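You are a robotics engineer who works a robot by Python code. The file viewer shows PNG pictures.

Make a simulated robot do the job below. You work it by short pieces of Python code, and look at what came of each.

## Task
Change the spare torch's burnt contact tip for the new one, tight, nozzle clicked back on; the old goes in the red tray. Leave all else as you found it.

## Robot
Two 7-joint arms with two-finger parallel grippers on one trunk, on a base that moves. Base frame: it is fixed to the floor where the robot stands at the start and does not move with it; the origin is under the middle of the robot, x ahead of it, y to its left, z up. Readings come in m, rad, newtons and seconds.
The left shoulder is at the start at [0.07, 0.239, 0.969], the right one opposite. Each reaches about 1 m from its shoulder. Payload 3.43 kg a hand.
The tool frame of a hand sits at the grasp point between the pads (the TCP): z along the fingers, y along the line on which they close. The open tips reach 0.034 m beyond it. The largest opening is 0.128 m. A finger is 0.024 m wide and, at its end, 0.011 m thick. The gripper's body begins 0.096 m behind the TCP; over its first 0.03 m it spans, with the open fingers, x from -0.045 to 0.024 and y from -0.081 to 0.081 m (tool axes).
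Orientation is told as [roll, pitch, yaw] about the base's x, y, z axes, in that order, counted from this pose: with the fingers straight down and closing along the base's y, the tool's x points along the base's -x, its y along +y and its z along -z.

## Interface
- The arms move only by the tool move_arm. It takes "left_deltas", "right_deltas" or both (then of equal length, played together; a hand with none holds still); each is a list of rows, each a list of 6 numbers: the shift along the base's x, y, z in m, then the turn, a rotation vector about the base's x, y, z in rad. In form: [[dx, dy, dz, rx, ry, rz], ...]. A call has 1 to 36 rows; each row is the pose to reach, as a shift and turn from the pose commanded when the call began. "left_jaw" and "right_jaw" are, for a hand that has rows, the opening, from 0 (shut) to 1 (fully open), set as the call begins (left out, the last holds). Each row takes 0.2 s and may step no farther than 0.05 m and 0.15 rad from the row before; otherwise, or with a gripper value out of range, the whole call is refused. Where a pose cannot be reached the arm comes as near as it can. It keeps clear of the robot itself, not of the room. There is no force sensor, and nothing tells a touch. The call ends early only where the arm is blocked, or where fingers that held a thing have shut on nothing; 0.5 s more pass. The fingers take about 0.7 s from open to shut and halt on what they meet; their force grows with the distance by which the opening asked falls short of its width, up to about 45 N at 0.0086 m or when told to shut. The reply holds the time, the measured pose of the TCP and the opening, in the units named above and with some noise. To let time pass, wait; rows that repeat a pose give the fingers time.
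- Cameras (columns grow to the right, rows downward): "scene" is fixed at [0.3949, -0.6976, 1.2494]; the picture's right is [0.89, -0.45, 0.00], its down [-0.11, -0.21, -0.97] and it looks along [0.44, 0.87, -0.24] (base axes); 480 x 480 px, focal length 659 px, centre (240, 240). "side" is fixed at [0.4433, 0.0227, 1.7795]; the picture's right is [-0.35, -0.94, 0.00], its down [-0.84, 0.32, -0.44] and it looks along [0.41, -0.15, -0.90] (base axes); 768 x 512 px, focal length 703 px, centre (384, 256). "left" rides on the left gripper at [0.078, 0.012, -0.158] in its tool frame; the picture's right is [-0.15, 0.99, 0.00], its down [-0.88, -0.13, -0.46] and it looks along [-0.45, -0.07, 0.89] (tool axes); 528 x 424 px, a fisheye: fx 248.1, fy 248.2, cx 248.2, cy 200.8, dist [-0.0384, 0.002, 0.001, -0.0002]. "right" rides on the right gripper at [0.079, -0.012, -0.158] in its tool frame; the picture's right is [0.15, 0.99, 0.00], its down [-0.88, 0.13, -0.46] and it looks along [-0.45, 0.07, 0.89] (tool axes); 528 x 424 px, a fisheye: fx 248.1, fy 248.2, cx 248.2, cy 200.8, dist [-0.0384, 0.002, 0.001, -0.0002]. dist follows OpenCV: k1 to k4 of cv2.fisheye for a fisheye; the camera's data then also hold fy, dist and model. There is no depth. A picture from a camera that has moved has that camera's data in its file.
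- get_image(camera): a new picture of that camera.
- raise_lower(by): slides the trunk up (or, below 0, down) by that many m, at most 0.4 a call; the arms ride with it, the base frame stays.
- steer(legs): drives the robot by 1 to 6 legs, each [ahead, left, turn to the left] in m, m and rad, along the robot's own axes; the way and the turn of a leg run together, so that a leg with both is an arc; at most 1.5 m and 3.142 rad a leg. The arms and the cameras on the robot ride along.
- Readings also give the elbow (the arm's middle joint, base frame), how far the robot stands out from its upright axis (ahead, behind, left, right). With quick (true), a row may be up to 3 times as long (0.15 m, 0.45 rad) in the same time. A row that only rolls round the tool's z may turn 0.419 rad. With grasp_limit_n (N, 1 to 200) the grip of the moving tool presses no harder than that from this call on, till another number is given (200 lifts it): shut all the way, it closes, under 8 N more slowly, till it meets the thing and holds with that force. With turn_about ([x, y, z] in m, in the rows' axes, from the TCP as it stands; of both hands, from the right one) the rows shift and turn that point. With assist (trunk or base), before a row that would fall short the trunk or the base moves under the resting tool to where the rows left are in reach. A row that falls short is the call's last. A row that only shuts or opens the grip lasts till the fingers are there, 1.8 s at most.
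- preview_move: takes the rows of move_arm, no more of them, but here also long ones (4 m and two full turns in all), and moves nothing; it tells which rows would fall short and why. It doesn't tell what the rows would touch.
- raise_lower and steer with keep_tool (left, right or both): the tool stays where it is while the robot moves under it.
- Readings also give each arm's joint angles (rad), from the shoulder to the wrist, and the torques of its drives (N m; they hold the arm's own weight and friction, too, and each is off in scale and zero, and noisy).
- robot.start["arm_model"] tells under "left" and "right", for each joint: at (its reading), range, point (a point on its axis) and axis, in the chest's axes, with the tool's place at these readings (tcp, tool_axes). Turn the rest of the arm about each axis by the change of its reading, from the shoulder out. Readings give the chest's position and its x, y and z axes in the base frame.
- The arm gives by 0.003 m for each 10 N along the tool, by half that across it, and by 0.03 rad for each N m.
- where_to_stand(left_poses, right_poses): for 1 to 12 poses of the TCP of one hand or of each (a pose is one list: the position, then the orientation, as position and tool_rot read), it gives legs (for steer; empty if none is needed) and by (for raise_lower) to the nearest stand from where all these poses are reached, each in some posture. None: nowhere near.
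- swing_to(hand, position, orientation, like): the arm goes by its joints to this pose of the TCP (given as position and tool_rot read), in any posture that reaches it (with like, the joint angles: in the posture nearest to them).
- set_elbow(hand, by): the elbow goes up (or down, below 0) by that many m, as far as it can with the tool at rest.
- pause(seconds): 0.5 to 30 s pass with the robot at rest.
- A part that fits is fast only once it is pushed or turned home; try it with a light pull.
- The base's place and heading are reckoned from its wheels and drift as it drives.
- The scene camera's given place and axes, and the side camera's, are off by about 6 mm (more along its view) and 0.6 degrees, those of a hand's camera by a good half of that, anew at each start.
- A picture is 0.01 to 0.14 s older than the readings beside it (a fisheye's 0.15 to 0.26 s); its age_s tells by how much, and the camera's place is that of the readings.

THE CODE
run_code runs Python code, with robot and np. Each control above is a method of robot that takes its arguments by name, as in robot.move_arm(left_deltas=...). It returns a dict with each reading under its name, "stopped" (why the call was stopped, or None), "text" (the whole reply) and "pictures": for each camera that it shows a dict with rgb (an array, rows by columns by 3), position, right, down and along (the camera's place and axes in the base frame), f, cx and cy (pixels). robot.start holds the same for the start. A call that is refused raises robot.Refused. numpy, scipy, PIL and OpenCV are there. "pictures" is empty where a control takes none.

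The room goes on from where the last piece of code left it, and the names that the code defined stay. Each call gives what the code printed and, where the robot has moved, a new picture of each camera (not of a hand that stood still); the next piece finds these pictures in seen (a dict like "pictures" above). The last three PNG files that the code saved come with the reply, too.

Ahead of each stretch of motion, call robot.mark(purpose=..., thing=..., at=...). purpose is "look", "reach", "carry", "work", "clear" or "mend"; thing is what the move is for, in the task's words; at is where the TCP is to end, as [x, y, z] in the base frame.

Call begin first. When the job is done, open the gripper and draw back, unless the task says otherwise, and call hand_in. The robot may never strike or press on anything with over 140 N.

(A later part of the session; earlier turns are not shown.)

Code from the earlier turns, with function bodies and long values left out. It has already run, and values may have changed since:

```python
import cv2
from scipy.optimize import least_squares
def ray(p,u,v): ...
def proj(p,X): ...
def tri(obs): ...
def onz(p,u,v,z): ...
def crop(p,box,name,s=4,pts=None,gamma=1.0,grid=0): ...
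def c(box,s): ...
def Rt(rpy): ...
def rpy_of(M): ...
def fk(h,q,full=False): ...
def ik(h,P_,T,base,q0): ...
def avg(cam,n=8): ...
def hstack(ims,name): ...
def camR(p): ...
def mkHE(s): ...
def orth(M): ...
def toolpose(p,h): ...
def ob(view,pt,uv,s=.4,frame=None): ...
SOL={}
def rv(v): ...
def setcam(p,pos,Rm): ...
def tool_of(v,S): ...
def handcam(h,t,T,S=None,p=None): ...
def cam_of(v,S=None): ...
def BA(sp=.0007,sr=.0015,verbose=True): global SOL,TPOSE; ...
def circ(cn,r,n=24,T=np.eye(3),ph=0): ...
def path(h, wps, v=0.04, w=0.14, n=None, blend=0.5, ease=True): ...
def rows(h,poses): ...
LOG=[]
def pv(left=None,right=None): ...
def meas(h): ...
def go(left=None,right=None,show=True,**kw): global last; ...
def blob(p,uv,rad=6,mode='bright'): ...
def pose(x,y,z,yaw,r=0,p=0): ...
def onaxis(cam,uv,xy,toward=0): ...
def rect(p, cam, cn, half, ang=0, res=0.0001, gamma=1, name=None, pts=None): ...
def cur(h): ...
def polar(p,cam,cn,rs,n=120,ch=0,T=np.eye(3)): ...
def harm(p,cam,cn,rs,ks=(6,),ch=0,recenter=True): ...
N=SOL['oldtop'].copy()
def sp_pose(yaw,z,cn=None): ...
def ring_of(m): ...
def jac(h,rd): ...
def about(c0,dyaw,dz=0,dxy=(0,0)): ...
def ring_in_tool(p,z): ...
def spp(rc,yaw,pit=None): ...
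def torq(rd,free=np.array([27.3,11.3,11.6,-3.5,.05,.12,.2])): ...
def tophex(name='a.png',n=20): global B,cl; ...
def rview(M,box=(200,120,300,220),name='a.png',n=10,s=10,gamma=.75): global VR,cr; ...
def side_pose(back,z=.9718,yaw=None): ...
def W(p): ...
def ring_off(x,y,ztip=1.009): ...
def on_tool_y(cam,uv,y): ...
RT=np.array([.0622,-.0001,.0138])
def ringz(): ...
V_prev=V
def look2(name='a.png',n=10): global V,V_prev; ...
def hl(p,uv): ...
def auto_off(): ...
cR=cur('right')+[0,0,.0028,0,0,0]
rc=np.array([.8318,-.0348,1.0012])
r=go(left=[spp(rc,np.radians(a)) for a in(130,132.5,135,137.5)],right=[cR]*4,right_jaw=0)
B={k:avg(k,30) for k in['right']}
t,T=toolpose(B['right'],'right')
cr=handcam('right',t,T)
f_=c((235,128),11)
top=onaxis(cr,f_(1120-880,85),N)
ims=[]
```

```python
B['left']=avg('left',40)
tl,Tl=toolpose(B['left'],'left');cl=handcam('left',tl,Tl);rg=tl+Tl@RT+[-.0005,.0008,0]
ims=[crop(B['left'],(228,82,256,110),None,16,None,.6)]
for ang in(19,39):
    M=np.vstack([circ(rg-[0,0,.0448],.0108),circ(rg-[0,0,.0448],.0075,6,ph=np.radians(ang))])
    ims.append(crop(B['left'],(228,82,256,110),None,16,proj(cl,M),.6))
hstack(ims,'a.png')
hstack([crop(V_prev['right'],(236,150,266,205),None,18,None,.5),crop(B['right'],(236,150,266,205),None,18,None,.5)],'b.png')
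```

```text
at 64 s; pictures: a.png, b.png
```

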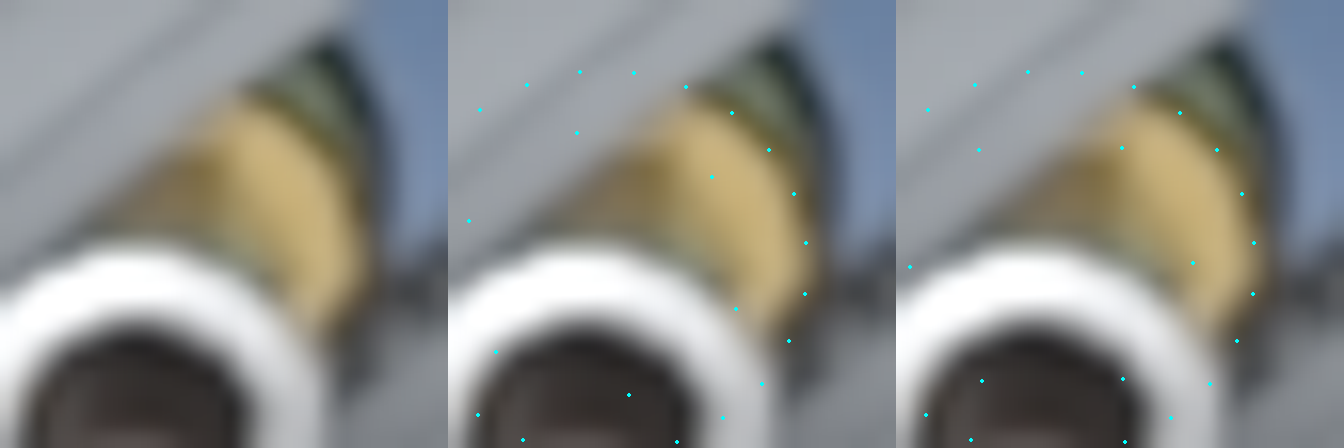

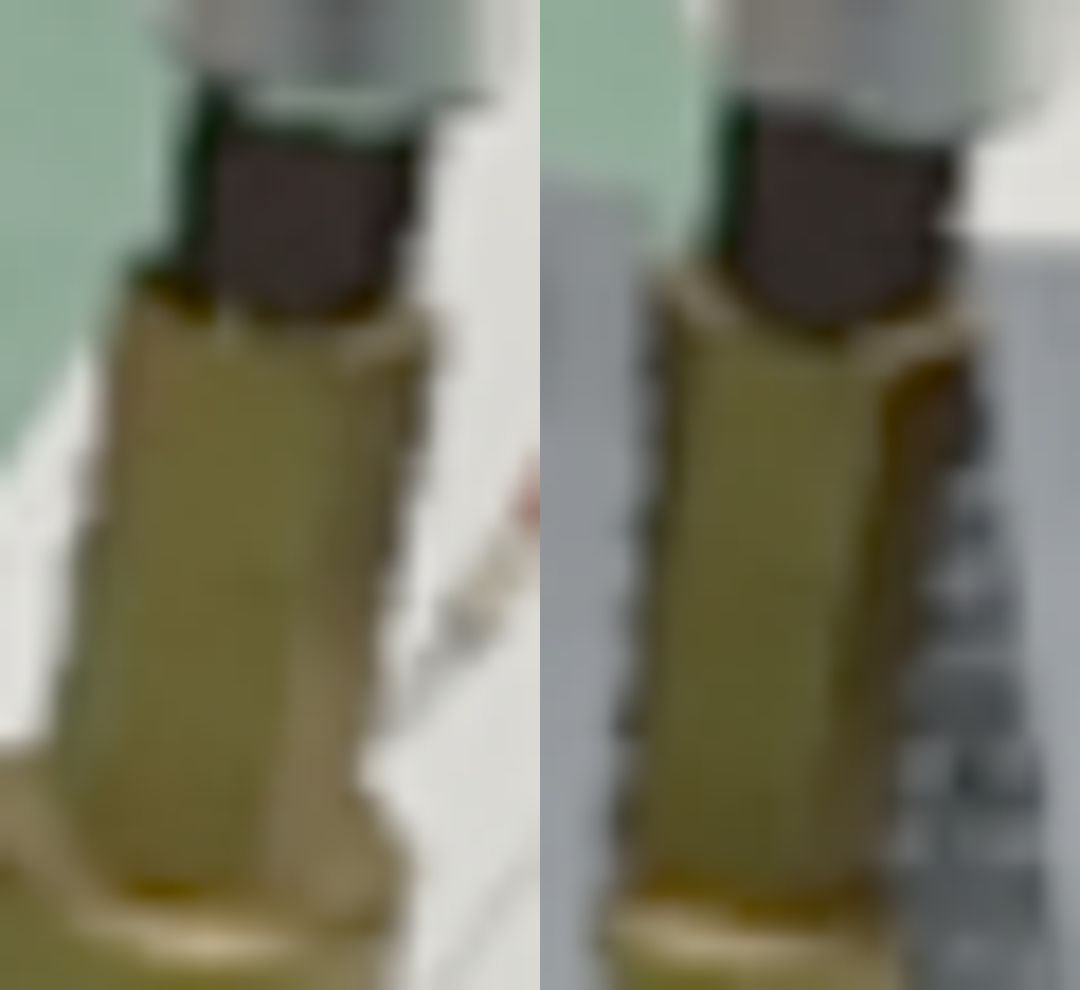

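```python
yw=np.radians(152);u_=np.array([np.cos(yw),np.sin(yw),0]);rc=np.array([.832,-.0350,1.0012])
rws=[spp(rc+[0,0,z]+b*u_,np.radians(a)) for z,b,a in((.004,0,138),(.011,0,141),(.019,0,145),(.023,.008,149),(.023,.019,152),(.023,.024,152))]
robot.mark(purpose='mend',thing='spanner',at=rws[-1][:3].tolist())
cR=cur('right')-[0,0,.0008,0,0,0]
r=go(left=rws,right=[cR]*len(rws),right_jaw=.2)
tophex();print(blob(B['left'],(236.4,109.3),10,'dark'))
look2('b.png')
```

```text
left cmd [ 0.758   0.0042  1.0464  0.     -0.138   2.6529] meas [ 0.7568  0.0055  1.048  -0.0035 -0.1416  2.6536] err [-1.2  1.3  1.6 -3.5 -3.6  0.7] 
   w 0.0098 q [1.944, -0.349, -1.799, 1.148, -1.025, 1.525, 0.59] tau [27.13, 12.41, 11.63, -3.55, 0.18, 0.39, 0.21]
right cmd [ 0.8263 -0.0529  0.9748  0.      1.5208 -1.7715] meas [ 0.8275 -0.0522  0.9746 -0.0116  1.5221 -1.7826] err [  1.2   0.7  -0.2 -11.6   1.3 -11.1] 
   w 0.0256 q [1.496, 1.401, -2.072, 1.936, 0.529, 0.632, -2.475] tau [13.0, 1.19, 8.19, 0.78, 0.42, 0.74, -0.18]
hex (array([ 0.828 , -0.0335,  0.994 ]), np.float64(0.005140750144873571), {5: (np.float64(0.071), np.float64(14.3)), 6: (np.float64(0.128), np.float64(42.5)), 7: (np.float64(0.075), np.float64(23.1))})
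(np.float64(236.2721387917191), np.float64(110.56072296987202))
at 66 s; pictures: scene, right, left, side, a.png, b.png
```

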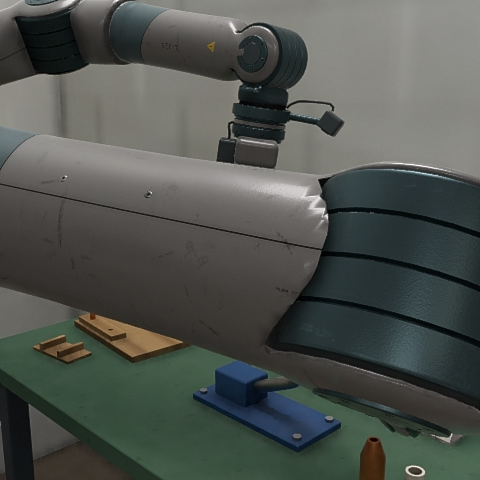

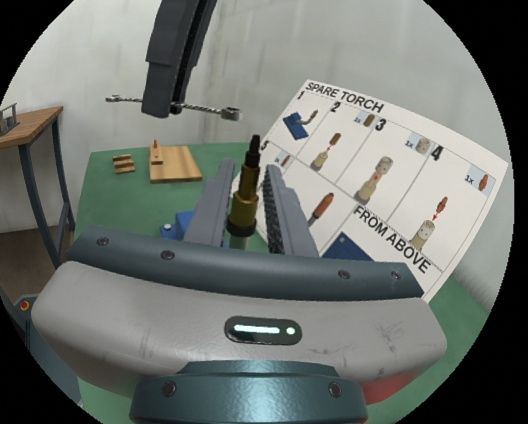

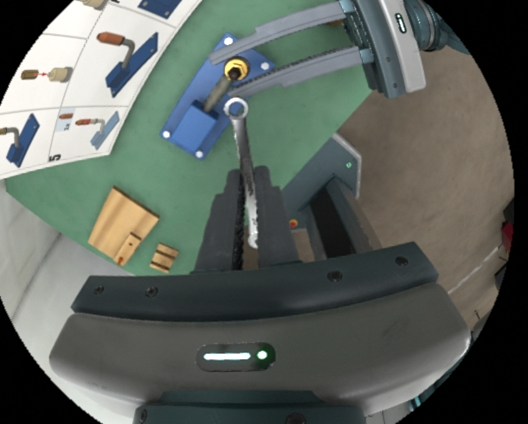

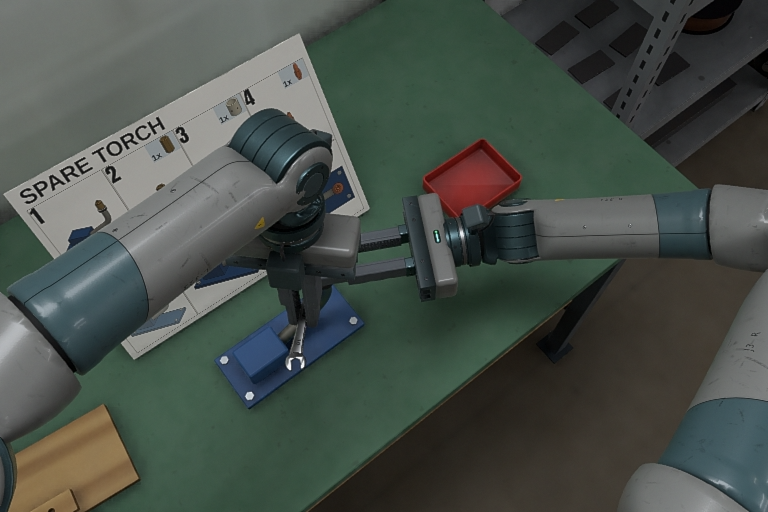

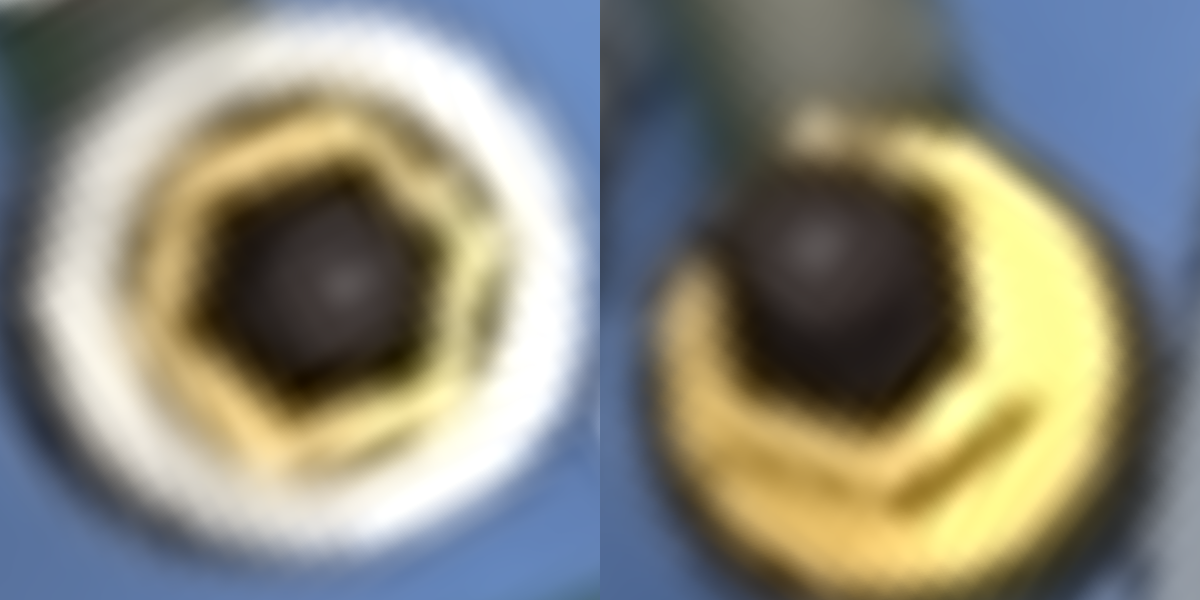

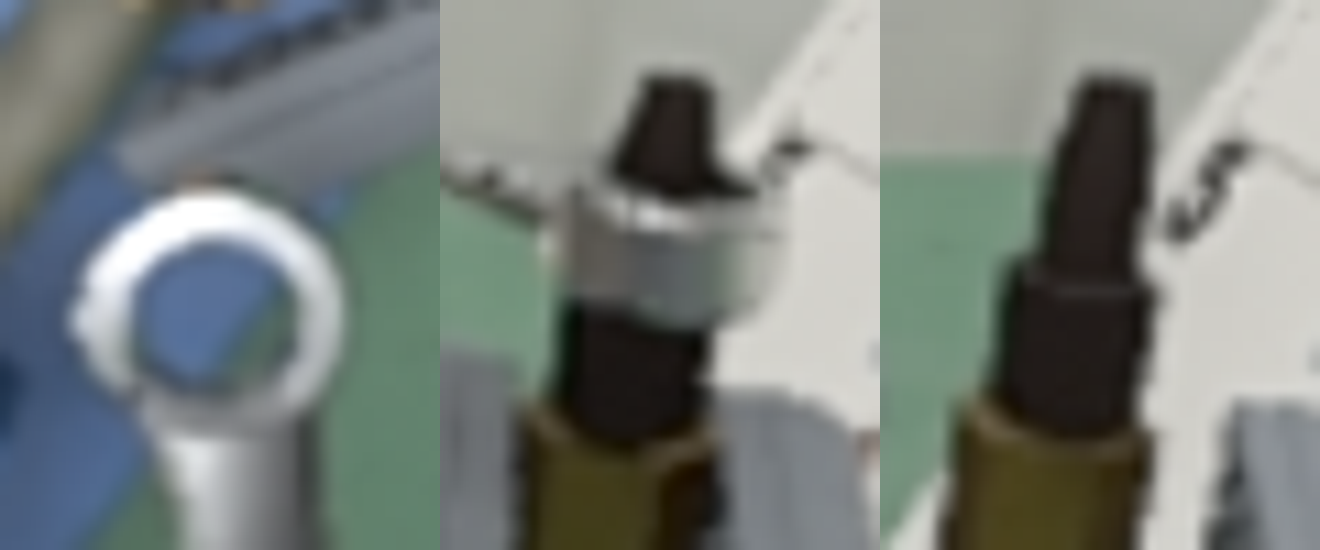

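```python
yw=np.radians(159.3);rc=np.array([.8322,-.0345,1.004])
c0=ring_of(cur('left'))
rws=[spp([*(rc[:2]+(c0[:2]-rc[:2])*s),z],np.radians(a)) for s,z,a in((.65,1.0235,154.5),(.2,1.022,158),(0,1.020,159.3),(0,1.015,159.3),(0,1.009,159.3),(0,1.004,159.3))]
robot.mark(purpose='reach',thing='burnt contact tip',at=rws[-1][:3].tolist())
r=go(left=rws);look2();
def auto_off(zoff=None):
    g=V['left']['rgb'];s=g.mean(2)[107:115,233:241];s=s*(s<110)*((g[...,0]-g[...,2])[107:115,233:241]<22)*((g[...,2]-g[...,0])[107:115,233:241]<8)
    yy,xx=np.mgrid[107:115,233:241];s=s*(np.hypot(xx+.5-236.4,yy+.5-109.3)<4.6)
    j,i=np.unravel_index(np.argmax(s),s.shape);u,v=233+i,107+j;s=g.mean(2)[v-1:v+2,u-1:u+2]
    du=(s[:,0].sum()-s[:,2].sum())/2/(s[:,0].sum()-2*s[:,1].sum()+s[:,2].sum());dv=(s[0].sum()-s[2].sum())/2/(s[0].sum()-2*s[1].sum()+s[2].sum())
    print('hl',(u+.5+du-217)*11,(v+.5+dv-80)*11);return ring_off((u+.5+du-217)*11,(v+.5+dv-80)*11,ring_of(meas('left'))[2]+zoff)
d=auto_off(.004)
```

```text
left cmd [ 0.7763 -0.0135  1.0262  0.     -0.138   2.7803] meas [ 0.7751 -0.0131  1.0277 -0.0021 -0.1399  2.779 ] err [-1.2  0.4  1.5 -2.1 -1.9 -1.3] 
   w 0.0098 q [1.841, -0.401, -1.738, 1.023, -1.127, 1.58, 0.691] tau [27.54, 10.78, 10.91, -2.48, 0.18, 0.19, 0.27]
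hl 205.34366197183104 355.05719392314575
ring [ 0.8309 -0.0341  1.0054] tip-ring mm [-0.8   0.85]
at 68 s; pictures: scene, left, side, a.png
```

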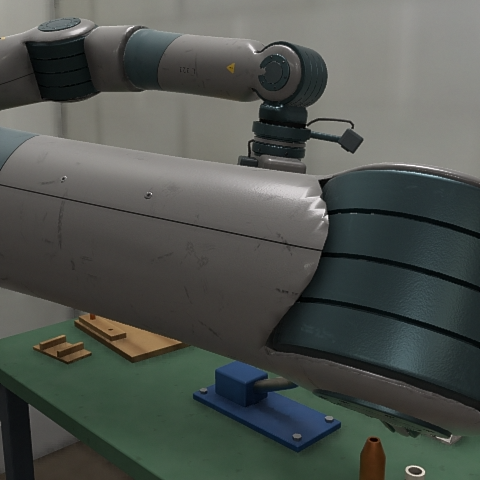

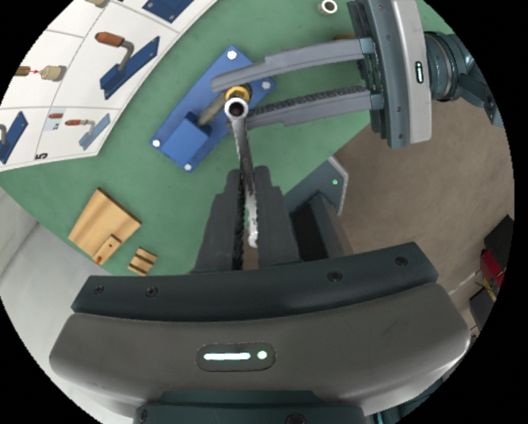

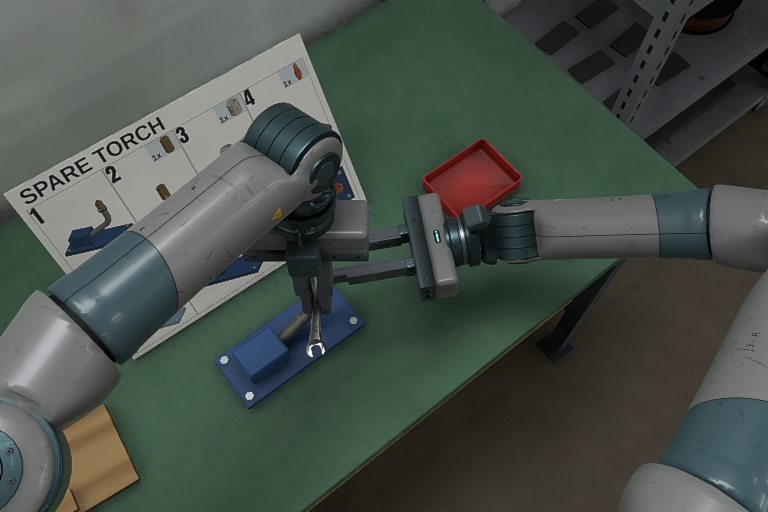

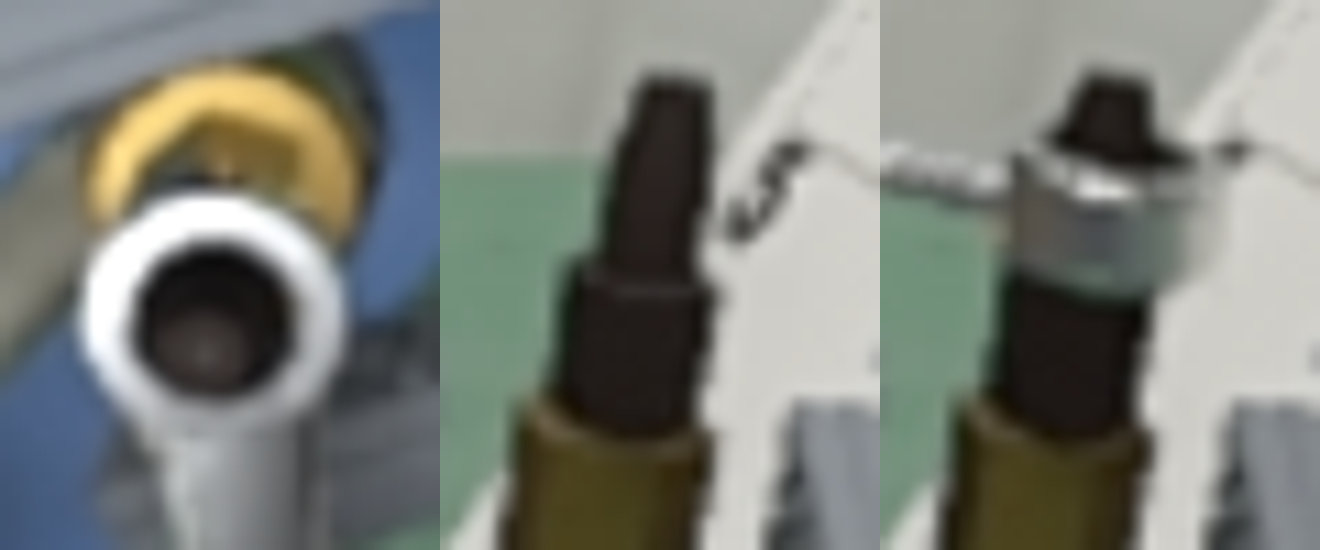

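```python
def wrist_shift(h,c0,d,pt):
    T=Rt(c0[3:]);w=c0[:3]+T@[0,0,-.236];a=c0[:3]+T@pt-w;om=np.array([-d[1]/a[2],d[0]/a[2],0])
    Rw=rv(om);e=rpy_of(Rw@T);e[2]=c0[5]+(e[2]-c0[5]+np.pi)%(2*np.pi)-np.pi;return np.r_[w+Rw@(c0[:3]-w),e]
d=auto_off(.0047);c0=cur('left');c1=wrist_shift('left',c0,d,RT);print(ring_of(c1)-ring_of(c0))
r=go(left=[c1]);look2();d=auto_off(.0047)
```

```text
hl 205.34366197183104 355.05719392314575
ring [ 0.8309 -0.0341  1.0054] tip-ring mm [-0.65  0.74]
[-0.0006  0.0007 -0.0001]
left cmd [ 0.7757 -0.0128  1.0263 -0.0018 -0.1414  2.7806] meas [ 0.7738 -0.0126  1.0289 -0.0016 -0.1403  2.7805] err [-1.9  0.3  2.5  0.3  1.1 -0.1] 
   w 0.0098 q [1.843, -0.4, -1.738, 1.025, -1.127, 1.581, 0.689] tau [27.23, 10.7, 11.1, -2.49, 0.22, 0.44, 0.12]
hl 203.17586529466803 353.1199684293607
ring [ 0.8297 -0.0335  1.0065] tip-ring mm [-0.48  0.79]
at 68 s; pictures: scene, side, a.png
```

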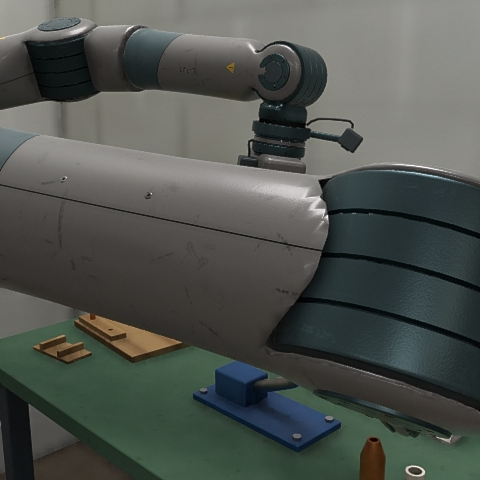

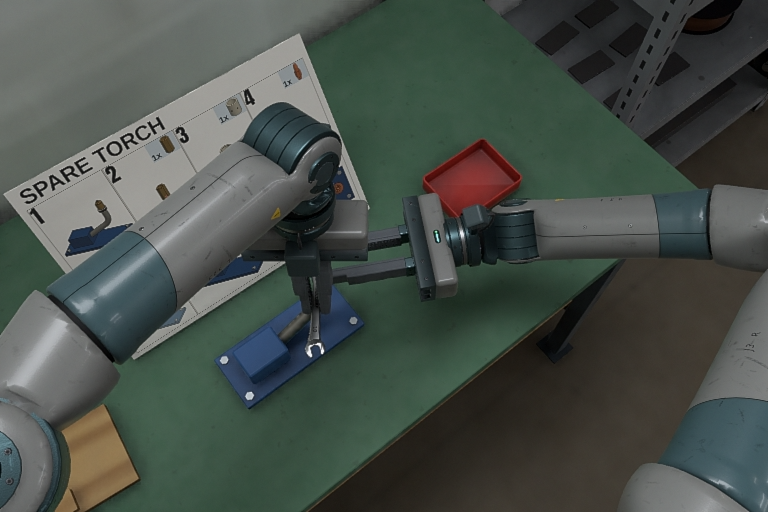

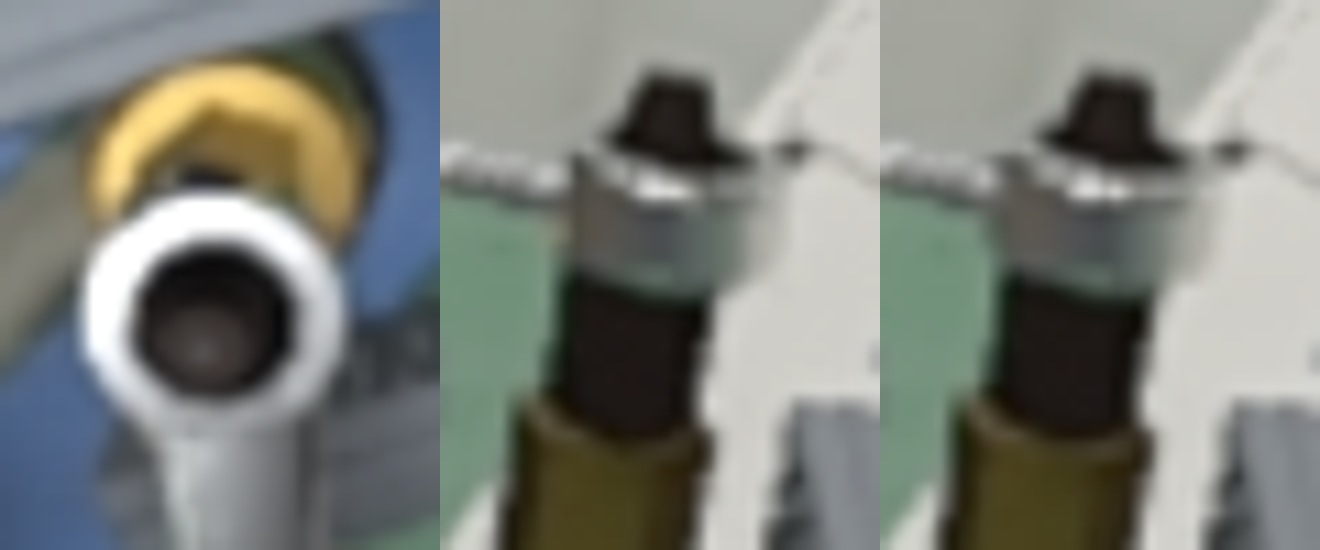

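```python
c0=cur('left');c1=wrist_shift('left',c0,d*.9,RT)
r=go(left=[c1]);look2();d=auto_off(.0047)
```

```text
left cmd [ 0.7753 -0.0122  1.0264 -0.0039 -0.1439  2.7809] meas [ 0.7748 -0.0133  1.0276 -0.001  -0.1498  2.7795] err [-0.6 -1.1  1.2  2.9 -5.9 -1.3] 
   w 0.0098 q [1.822, -0.403, -1.712, 1.009, -1.154, 1.611, 0.689] tau [26.66, 10.73, 10.64, -2.21, 0.05, 0.38, 0.15]
hl 229.91287386215853 347.66181061394377
ring [ 0.8304 -0.0342  1.0047] tip-ring mm [-0.94 -0.78]
at 69 s; pictures: scene, side, a.png
```

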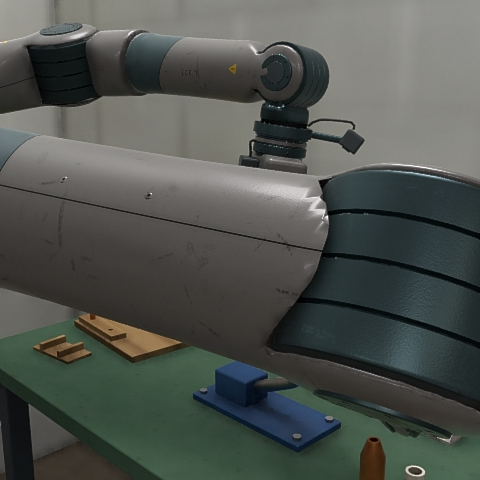

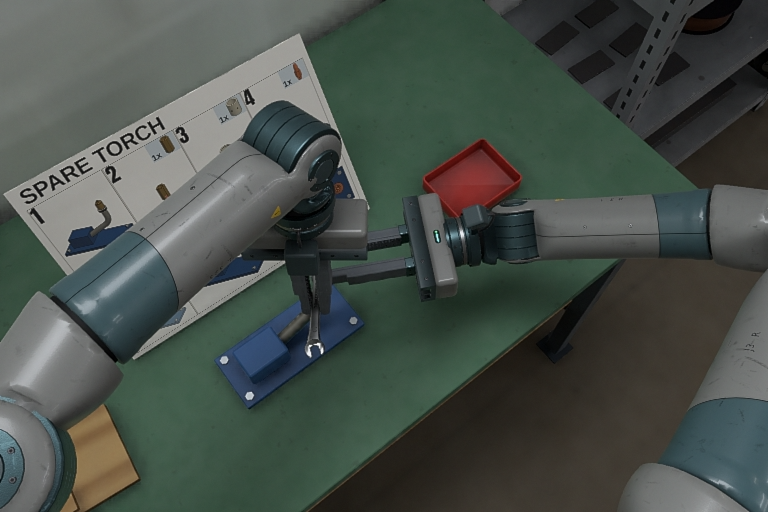

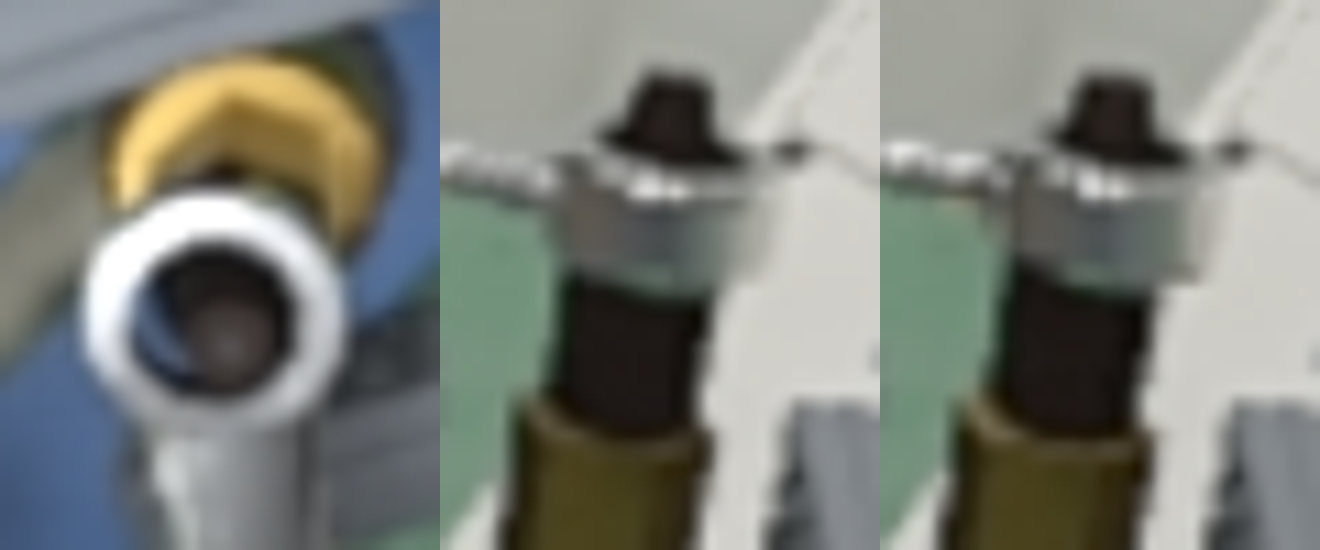

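```python
def fine(c0,d,k=1.0):
    T=Rt(c0[3:]);ty=T[:2,1]/np.linalg.norm(T[:2,1]);dt=d@ty;dr=d-dt*ty
    c1=wrist_shift('left',c0,dr,RT);T1=Rt(c1[3:])@rv([0,0,k*dt/RT[0]]);e=rpy_of(T1);e[2]=c0[5]+(e[2]-c0[5]+np.pi)%(2*np.pi)-np.pi;return np.r_[c1[:3],e]
c0=cur('left');c1=fine(c0,d);print(ring_of(c1)-ring_of(c0))
r=go(left=[c1]);look2();d=auto_off(.0047)
```

```text
[-0.0009 -0.0008 -0.0001]
left cmd [ 0.7748 -0.012   1.0265 -0.0014 -0.1463  2.7636] meas [ 0.7753 -0.0113  1.026  -0.0031 -0.1511  2.7634] err [ 0.5  0.6 -0.5 -1.8 -4.8 -0.2] 
   w 0.0098 q [1.822, -0.405, -1.712, 1.009, -1.155, 1.613, 0.675] tau [26.7, 9.0, 11.8, -2.57, 0.0, 0.43, 0.19]
hl 226.90636254501806 346.6447368421052
ring [ 0.8306 -0.0331  1.0029] tip-ring mm [-0.8  -0.66]
at 70 s; pictures: scene, side, a.png
```

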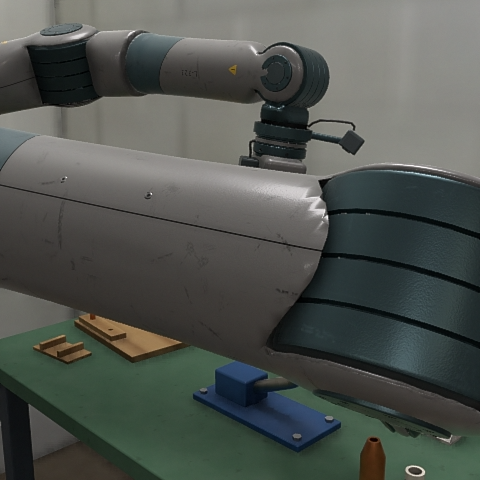

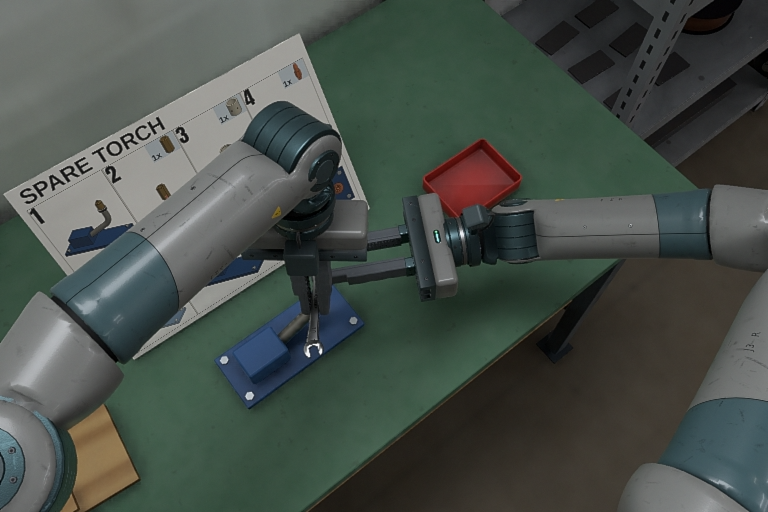

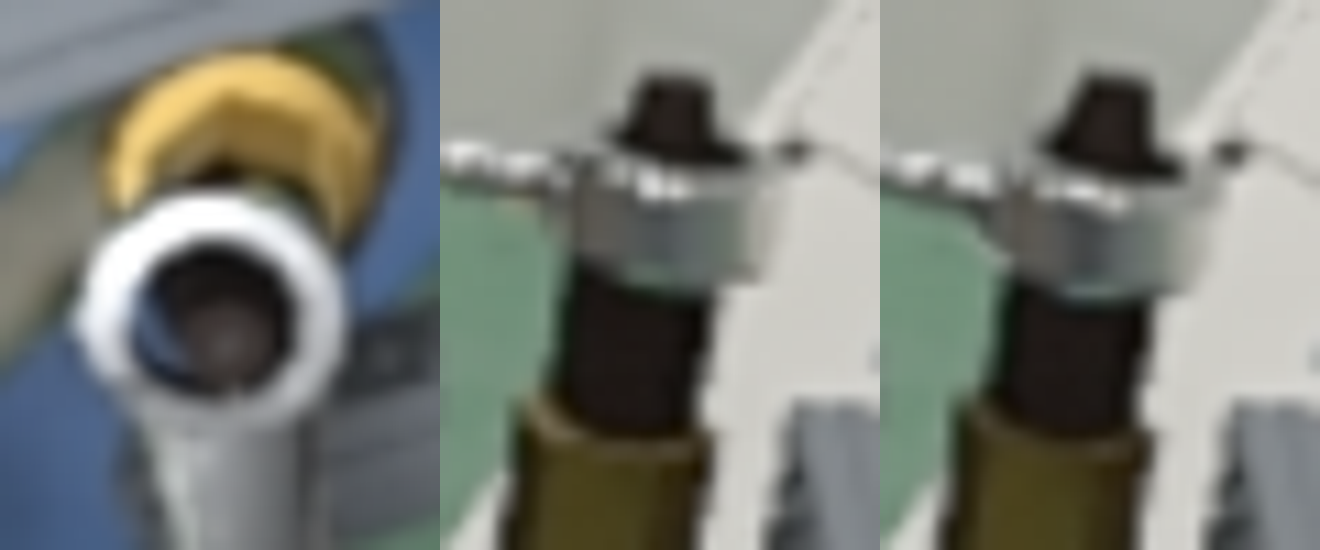

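```python
def flow(a,b,pts):
    g0=a['rgb'].mean(2).astype(np.uint8);g1=b['rgb'].mean(2).astype(np.uint8);p0=np.array(pts,np.float32).reshape(-1,1,2)
    p1,st,_=cv2.calcOpticalFlowPyrLK(g0,g1,p0,None,winSize=(15,15),maxLevel=2);return (p1-p0).reshape(-1,2)
ca=handcam('left',*toolpose(V_prev['left'],'left'));cb=handcam('left',*toolpose(V['left'],'left'))
ks=['boltFL','boltBL','boltBR','boardFR','boardBR','boardBL','hole2','sheetBL']
uv=np.array([proj(ca,SOL[k]) for k in ks]);fl=flow(V_prev['left'],V['left'],uv-.5)
for k,u,f in zip(ks,uv,fl):print(k,u.round(0),f.round(2))
ta,Ta=toolpose(V_prev['left'],'left')
X=np.array([SOL[k] for k in ks]+[[*N[:2],.97]]);fl=np.vstack([fl,[[-.27,-.1]]])
s=least_squares(lambda x:(proj(handcam('left',ta+x[:3],rv(x[3:])@Ta),X)-proj(ca,X)-fl).ravel(),np.zeros(6));print(s.x*1000)
for l in LOG[-4:]:print(l['left_position'],l['left_tool_rot'],l['chest position'],l['trunk travel left (down, up)'],l['left_joint angles'],jac('left',l)[1])
```

```text
boltFL [187. 166.] [ 0.38 -0.07]
boltBL [156. 142.] [ 0.22 -0.01]
boltBR [231.  53.] [-0.34 -0.64]
boardFR [140. 224.] [0.67 0.14]
boardBR [ 96. 188.] [0.65 0.52]
boardBL [ 67. 237.] [1.07 0.78]
hole2 [110. 245.] [0.85 0.19]
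sheetBL [ 96. 154.] [0.06 0.5 ]
[-0.0068  0.312  -0.8689  2.0962  4.1351 -7.223 ]
[0.7746, -0.014, 1.0279] [-0.001, -0.142, 2.776] [0.2121, 0.0726, 1.189] [-0.669, 0.271] [1.841, -0.401, -1.738, 1.023, -1.127, 1.58, 0.691] [ 0.772  -0.0121  1.0306]
[0.7748, -0.0121, 1.0281] [-0.001, -0.142, 2.776] [0.2122, 0.0725, 1.189] [-0.669, 0.271] [1.843, -0.4, -1.738, 1.025, -1.127, 1.581, 0.689] [ 0.772  -0.0116  1.0314]
[0.7761, -0.0118, 1.027] [-0.004, -0.153, 2.777] [0.2122, 0.0724, 1.1889] [-0.669, 0.271] [1.822, -0.403, -1.712, 1.009, -1.154, 1.611, 0.689] [ 0.7724 -0.0111  1.0307]
[0.776, -0.0114, 1.0265] [-0.003, -0.155, 2.764] [0.2122, 0.0725, 1.1889] [-0.669, 0.271] [1.822, -0.405, -1.712, 1.009, -1.155, 1.613, 0.675] [ 0.7717 -0.0115  1.0305]
at 70 s; pictures: none, as the robot has not moved
```

```python
c0=cur('left');c1=fine(c0,d*.9)
r=go(left=[c1]);look2();d=auto_off(.0053)
```

```text
left cmd [ 0.7744 -0.0118  1.0266  0.0006 -0.1481  2.7504] meas [ 0.7732 -0.0111  1.0275 -0.0029 -0.1536  2.7561] err [-1.2  0.7  0.9 -3.5 -5.5  5.7] 
   w 0.0098 q [1.822, -0.403, -1.712, 1.012, -1.157, 1.614, 0.67] tau [27.38, 9.13, 11.74, -2.56, 0.18, 0.42, 0.15]
hl 209.9668587896254 335.3264417845484
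ring [ 0.8283 -0.0333  1.0043] tip-ring mm [ 0.48 -0.26]
at 70 s; pictures: scene, side, a.png
```

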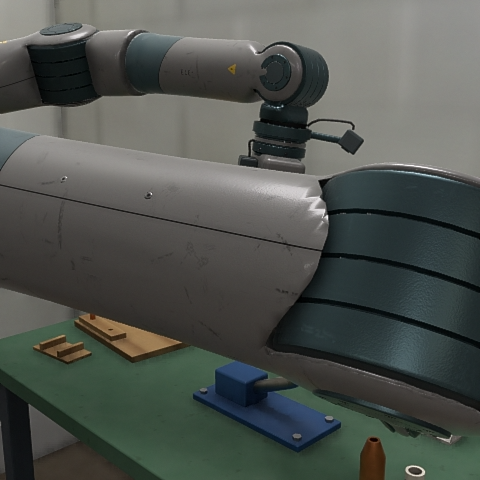

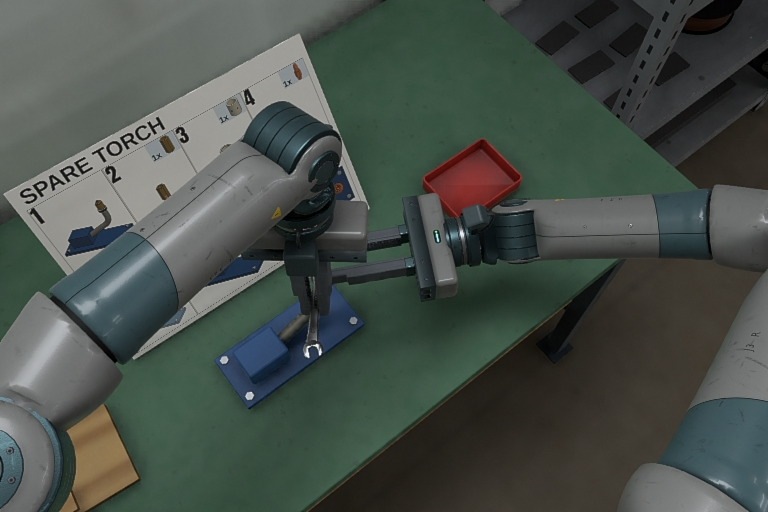

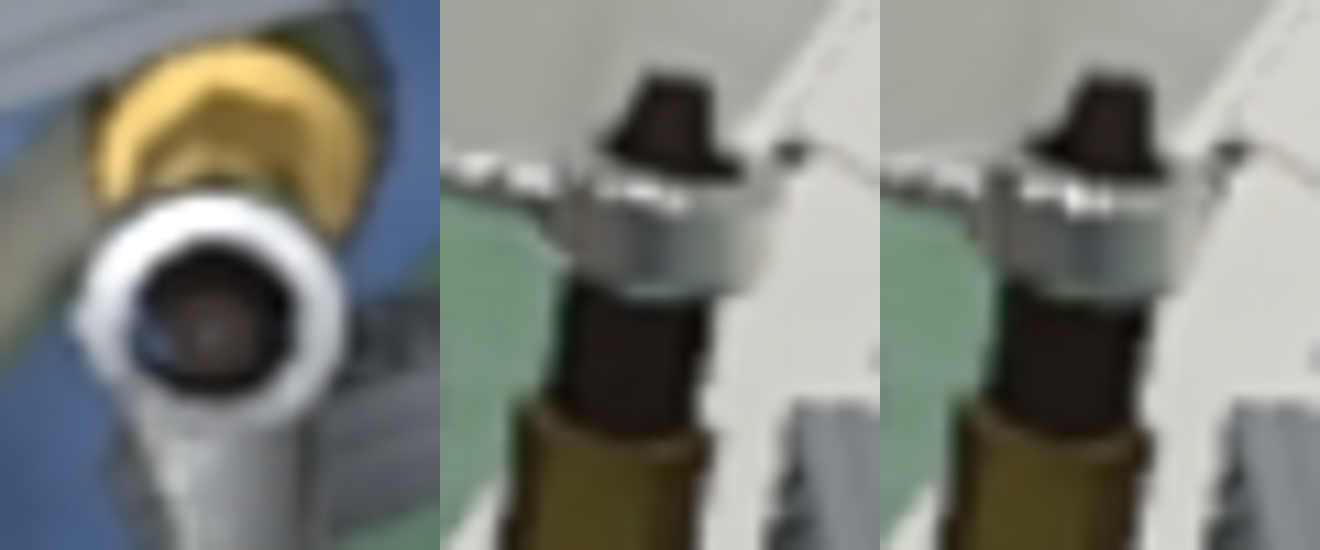

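```python
c0=cur('left')
r=go(left=[c0+[.0002,-.0002,-.001,0,0,0],c0+[.0004,-.0003,-.0025,0,0,0]]);look2();d=auto_off(.0064);print(torq(r))
```

```text
left cmd [ 0.7748 -0.0121  1.0241  0.0006 -0.1481  2.7504] meas [ 0.7735 -0.0102  1.0264 -0.0037 -0.1478  2.7532] err [-1.4  1.9  2.4 -4.3  0.3  2.8] 
   w 0.0098 q [1.822, -0.401, -1.712, 1.019, -1.159, 1.609, 0.672] tau [25.44, 10.19, 10.17, -1.95, 0.12, 0.47, 0.17]
hl 193.67431485022317 337.49629629629635
ring [ 0.8286 -0.0326  1.0036] tip-ring mm [1.07 0.46]
(array([-4.55,  1.88, -4.58, -0.11, -0.68, -0.06]), 'about tip', np.float64(-0.06))
at 71 s; pictures: scene, side, a.png
```

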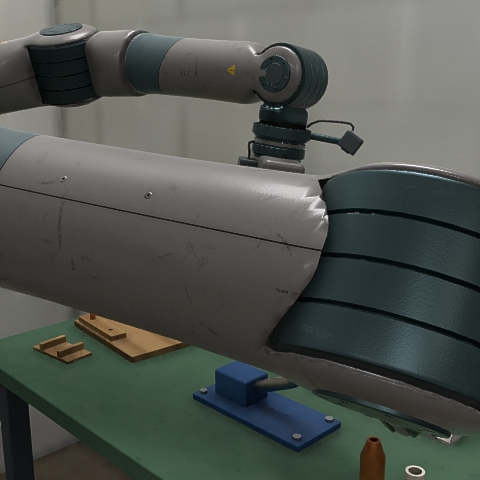

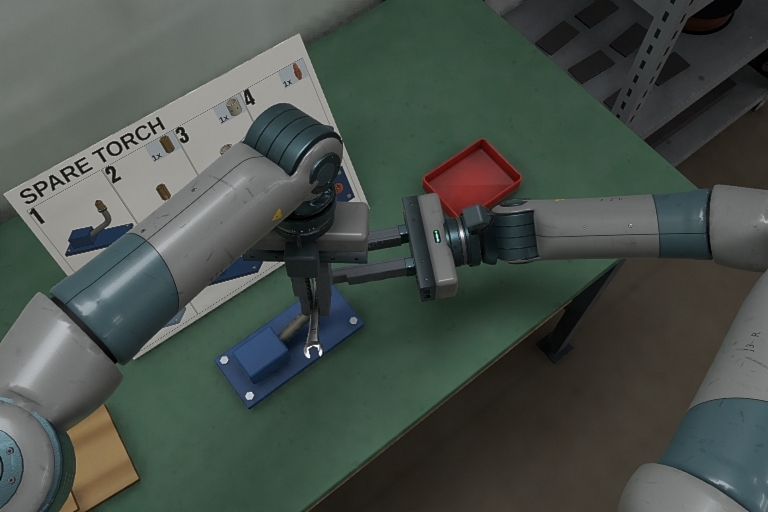

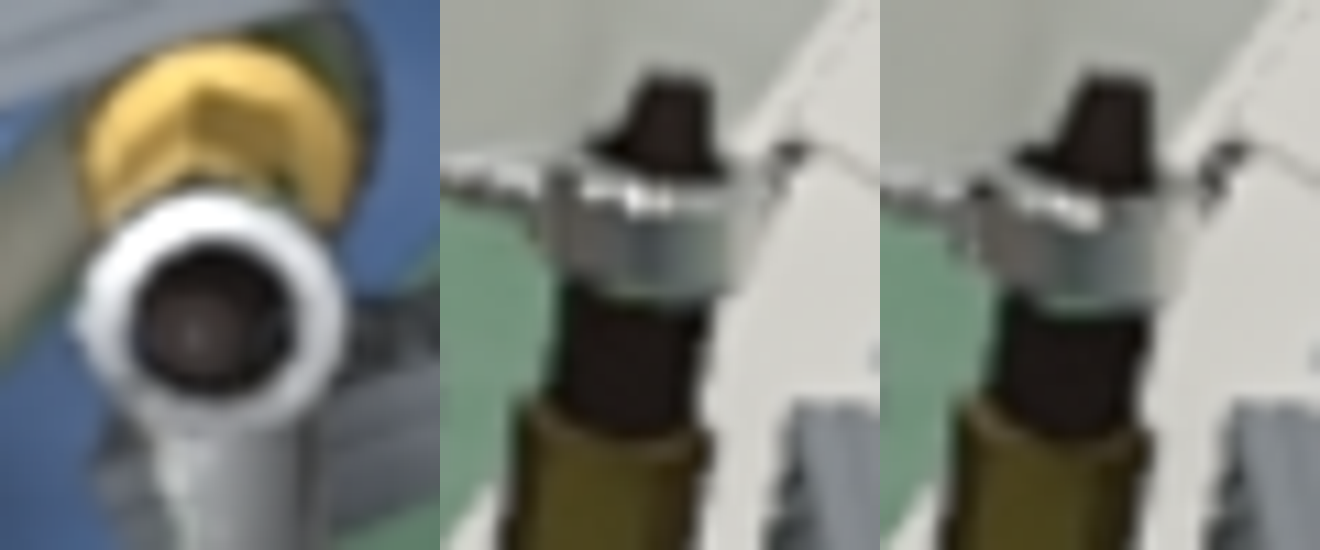

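```python
c0=cur('left');u=d/np.linalg.norm(d)
r=go(left=[c0+[u[0]*s,u[1]*s,-.0003,0,0,0] for s in(.0008,.0016,.0024)]);look2();d=auto_off(.0064);print(torq(r))
```

```text
left cmd [ 0.777  -0.0112  1.0238  0.0006 -0.1481  2.7504] meas [ 0.7743 -0.0114  1.0255 -0.0023 -0.1495  2.7516] err [-2.7 -0.2  1.7 -2.9 -1.4  1.2] 
   w 0.0098 q [1.819, -0.401, -1.714, 1.014, -1.161, 1.607, 0.665] tau [27.93, 10.52, 10.89, -2.74, 0.06, 0.58, 0.21]
hl 208.44685714285723 356.29180327868846
ring [ 0.8294 -0.0339  1.0026] tip-ring mm [-0.39  0.34]
(array([-2.46,  0.4 , -0.  ,  0.31, -0.34, -0.05]), 'about tip', np.float64(-0.02))
at 72 s; pictures: scene, side, a.png
```

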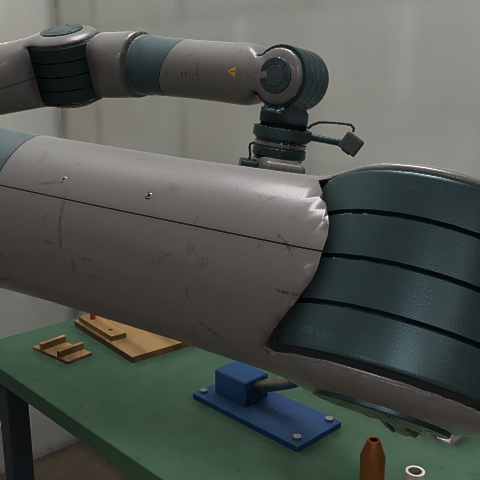

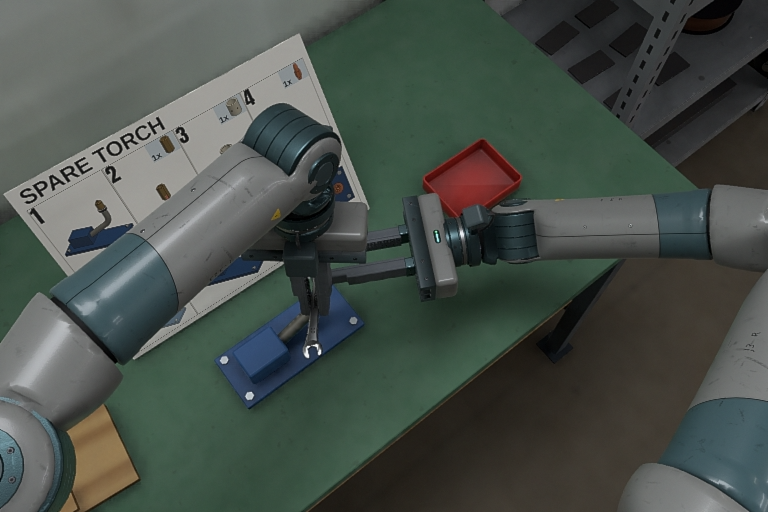

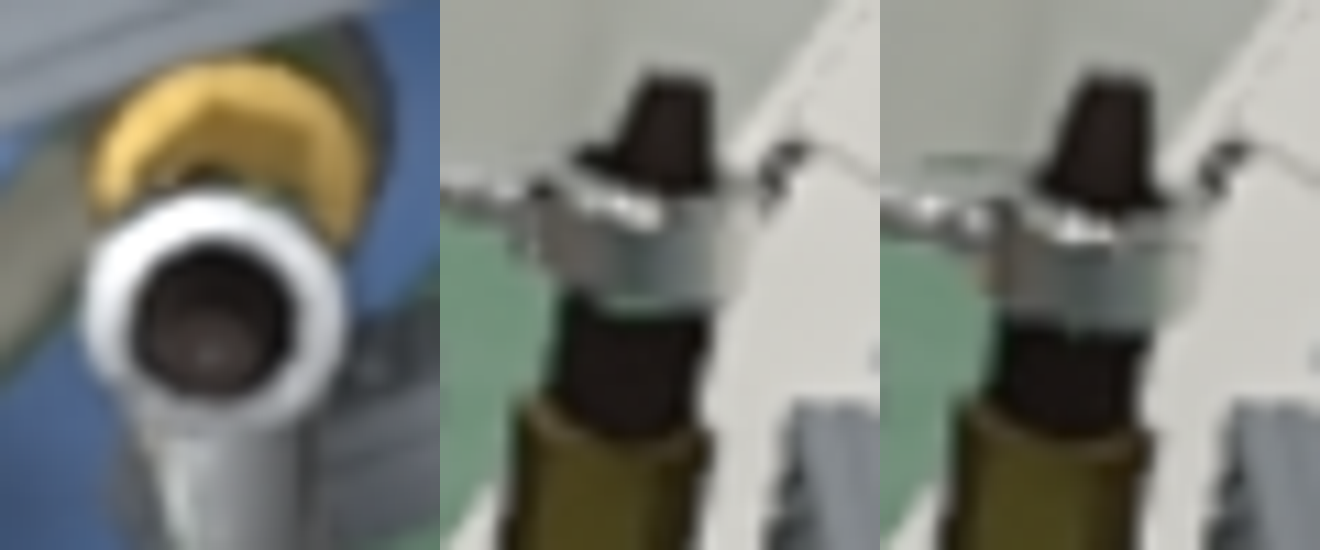

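```python
c0=cur('left')
r=go(left=[c0+[-.0002,-.0002,-.0015,0,0,0],c0+[-.0003,-.0003,-.003,0,0,0]]);look2();print(torq(r))
```

```text
left cmd [ 0.7767 -0.0115  1.0208  0.0006 -0.1481  2.7504] meas [ 0.7739 -0.0112  1.0231 -0.0006 -0.1486  2.7509] err [-2.9  0.3  2.3 -1.2 -0.5  0.5] 
   w 0.0098 q [1.815, -0.401, -1.716, 1.018, -1.164, 1.604, 0.667] tau [26.74, 10.35, 10.63, -2.26, 0.12, 0.47, 0.22]
(array([-4.24,  1.42, -2.2 , -0.03, -0.69, -0.02]), 'about tip', np.float64(-0.0))
at 73 s; pictures: scene, side, a.png
```

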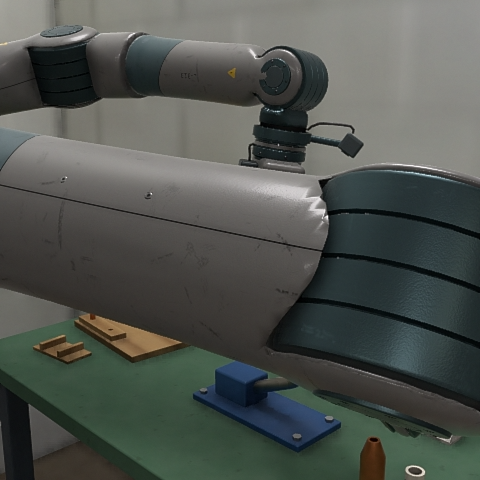

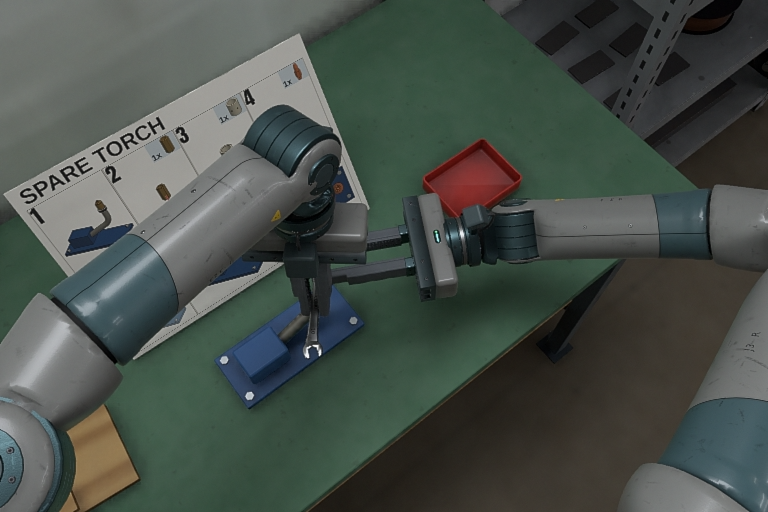

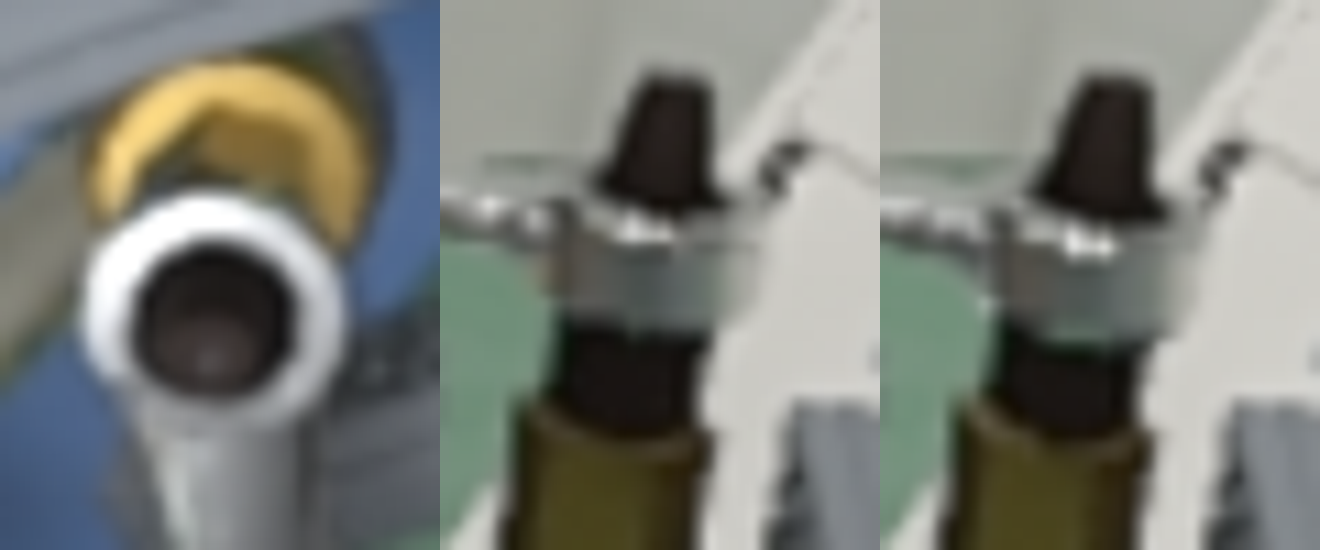

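```python
rc=ring_of(cur('left'));print(rc);yw=cur('left')[5]
r=go(left=[spp(rc-[0,0,z],yw,p) for z,p in((.0015,.146),(.0032,.143),(.0048,.14))]);look2();print(torq(r));rc[2]-=.0048
```

```text
[ 0.8318 -0.0341  0.9979]
left cmd [ 0.7766 -0.0114  1.0155  0.     -0.14    2.7504] meas [ 0.774  -0.01    1.0196 -0.0035 -0.1404  2.7487] err [-2.6  1.4  4.1 -3.5 -0.4 -1.7] 
   w 0.0098 q [1.812, -0.394, -1.719, 1.035, -1.171, 1.588, 0.675] tau [26.89, 10.5, 11.36, -1.91, 0.24, 0.67, 0.16]
(array([-6.31,  2.58, -0.84, -0.21, -1.01, -0.07]), 'about tip', np.float64(-0.07))
at 74 s; pictures: scene, left, side, a.png
```

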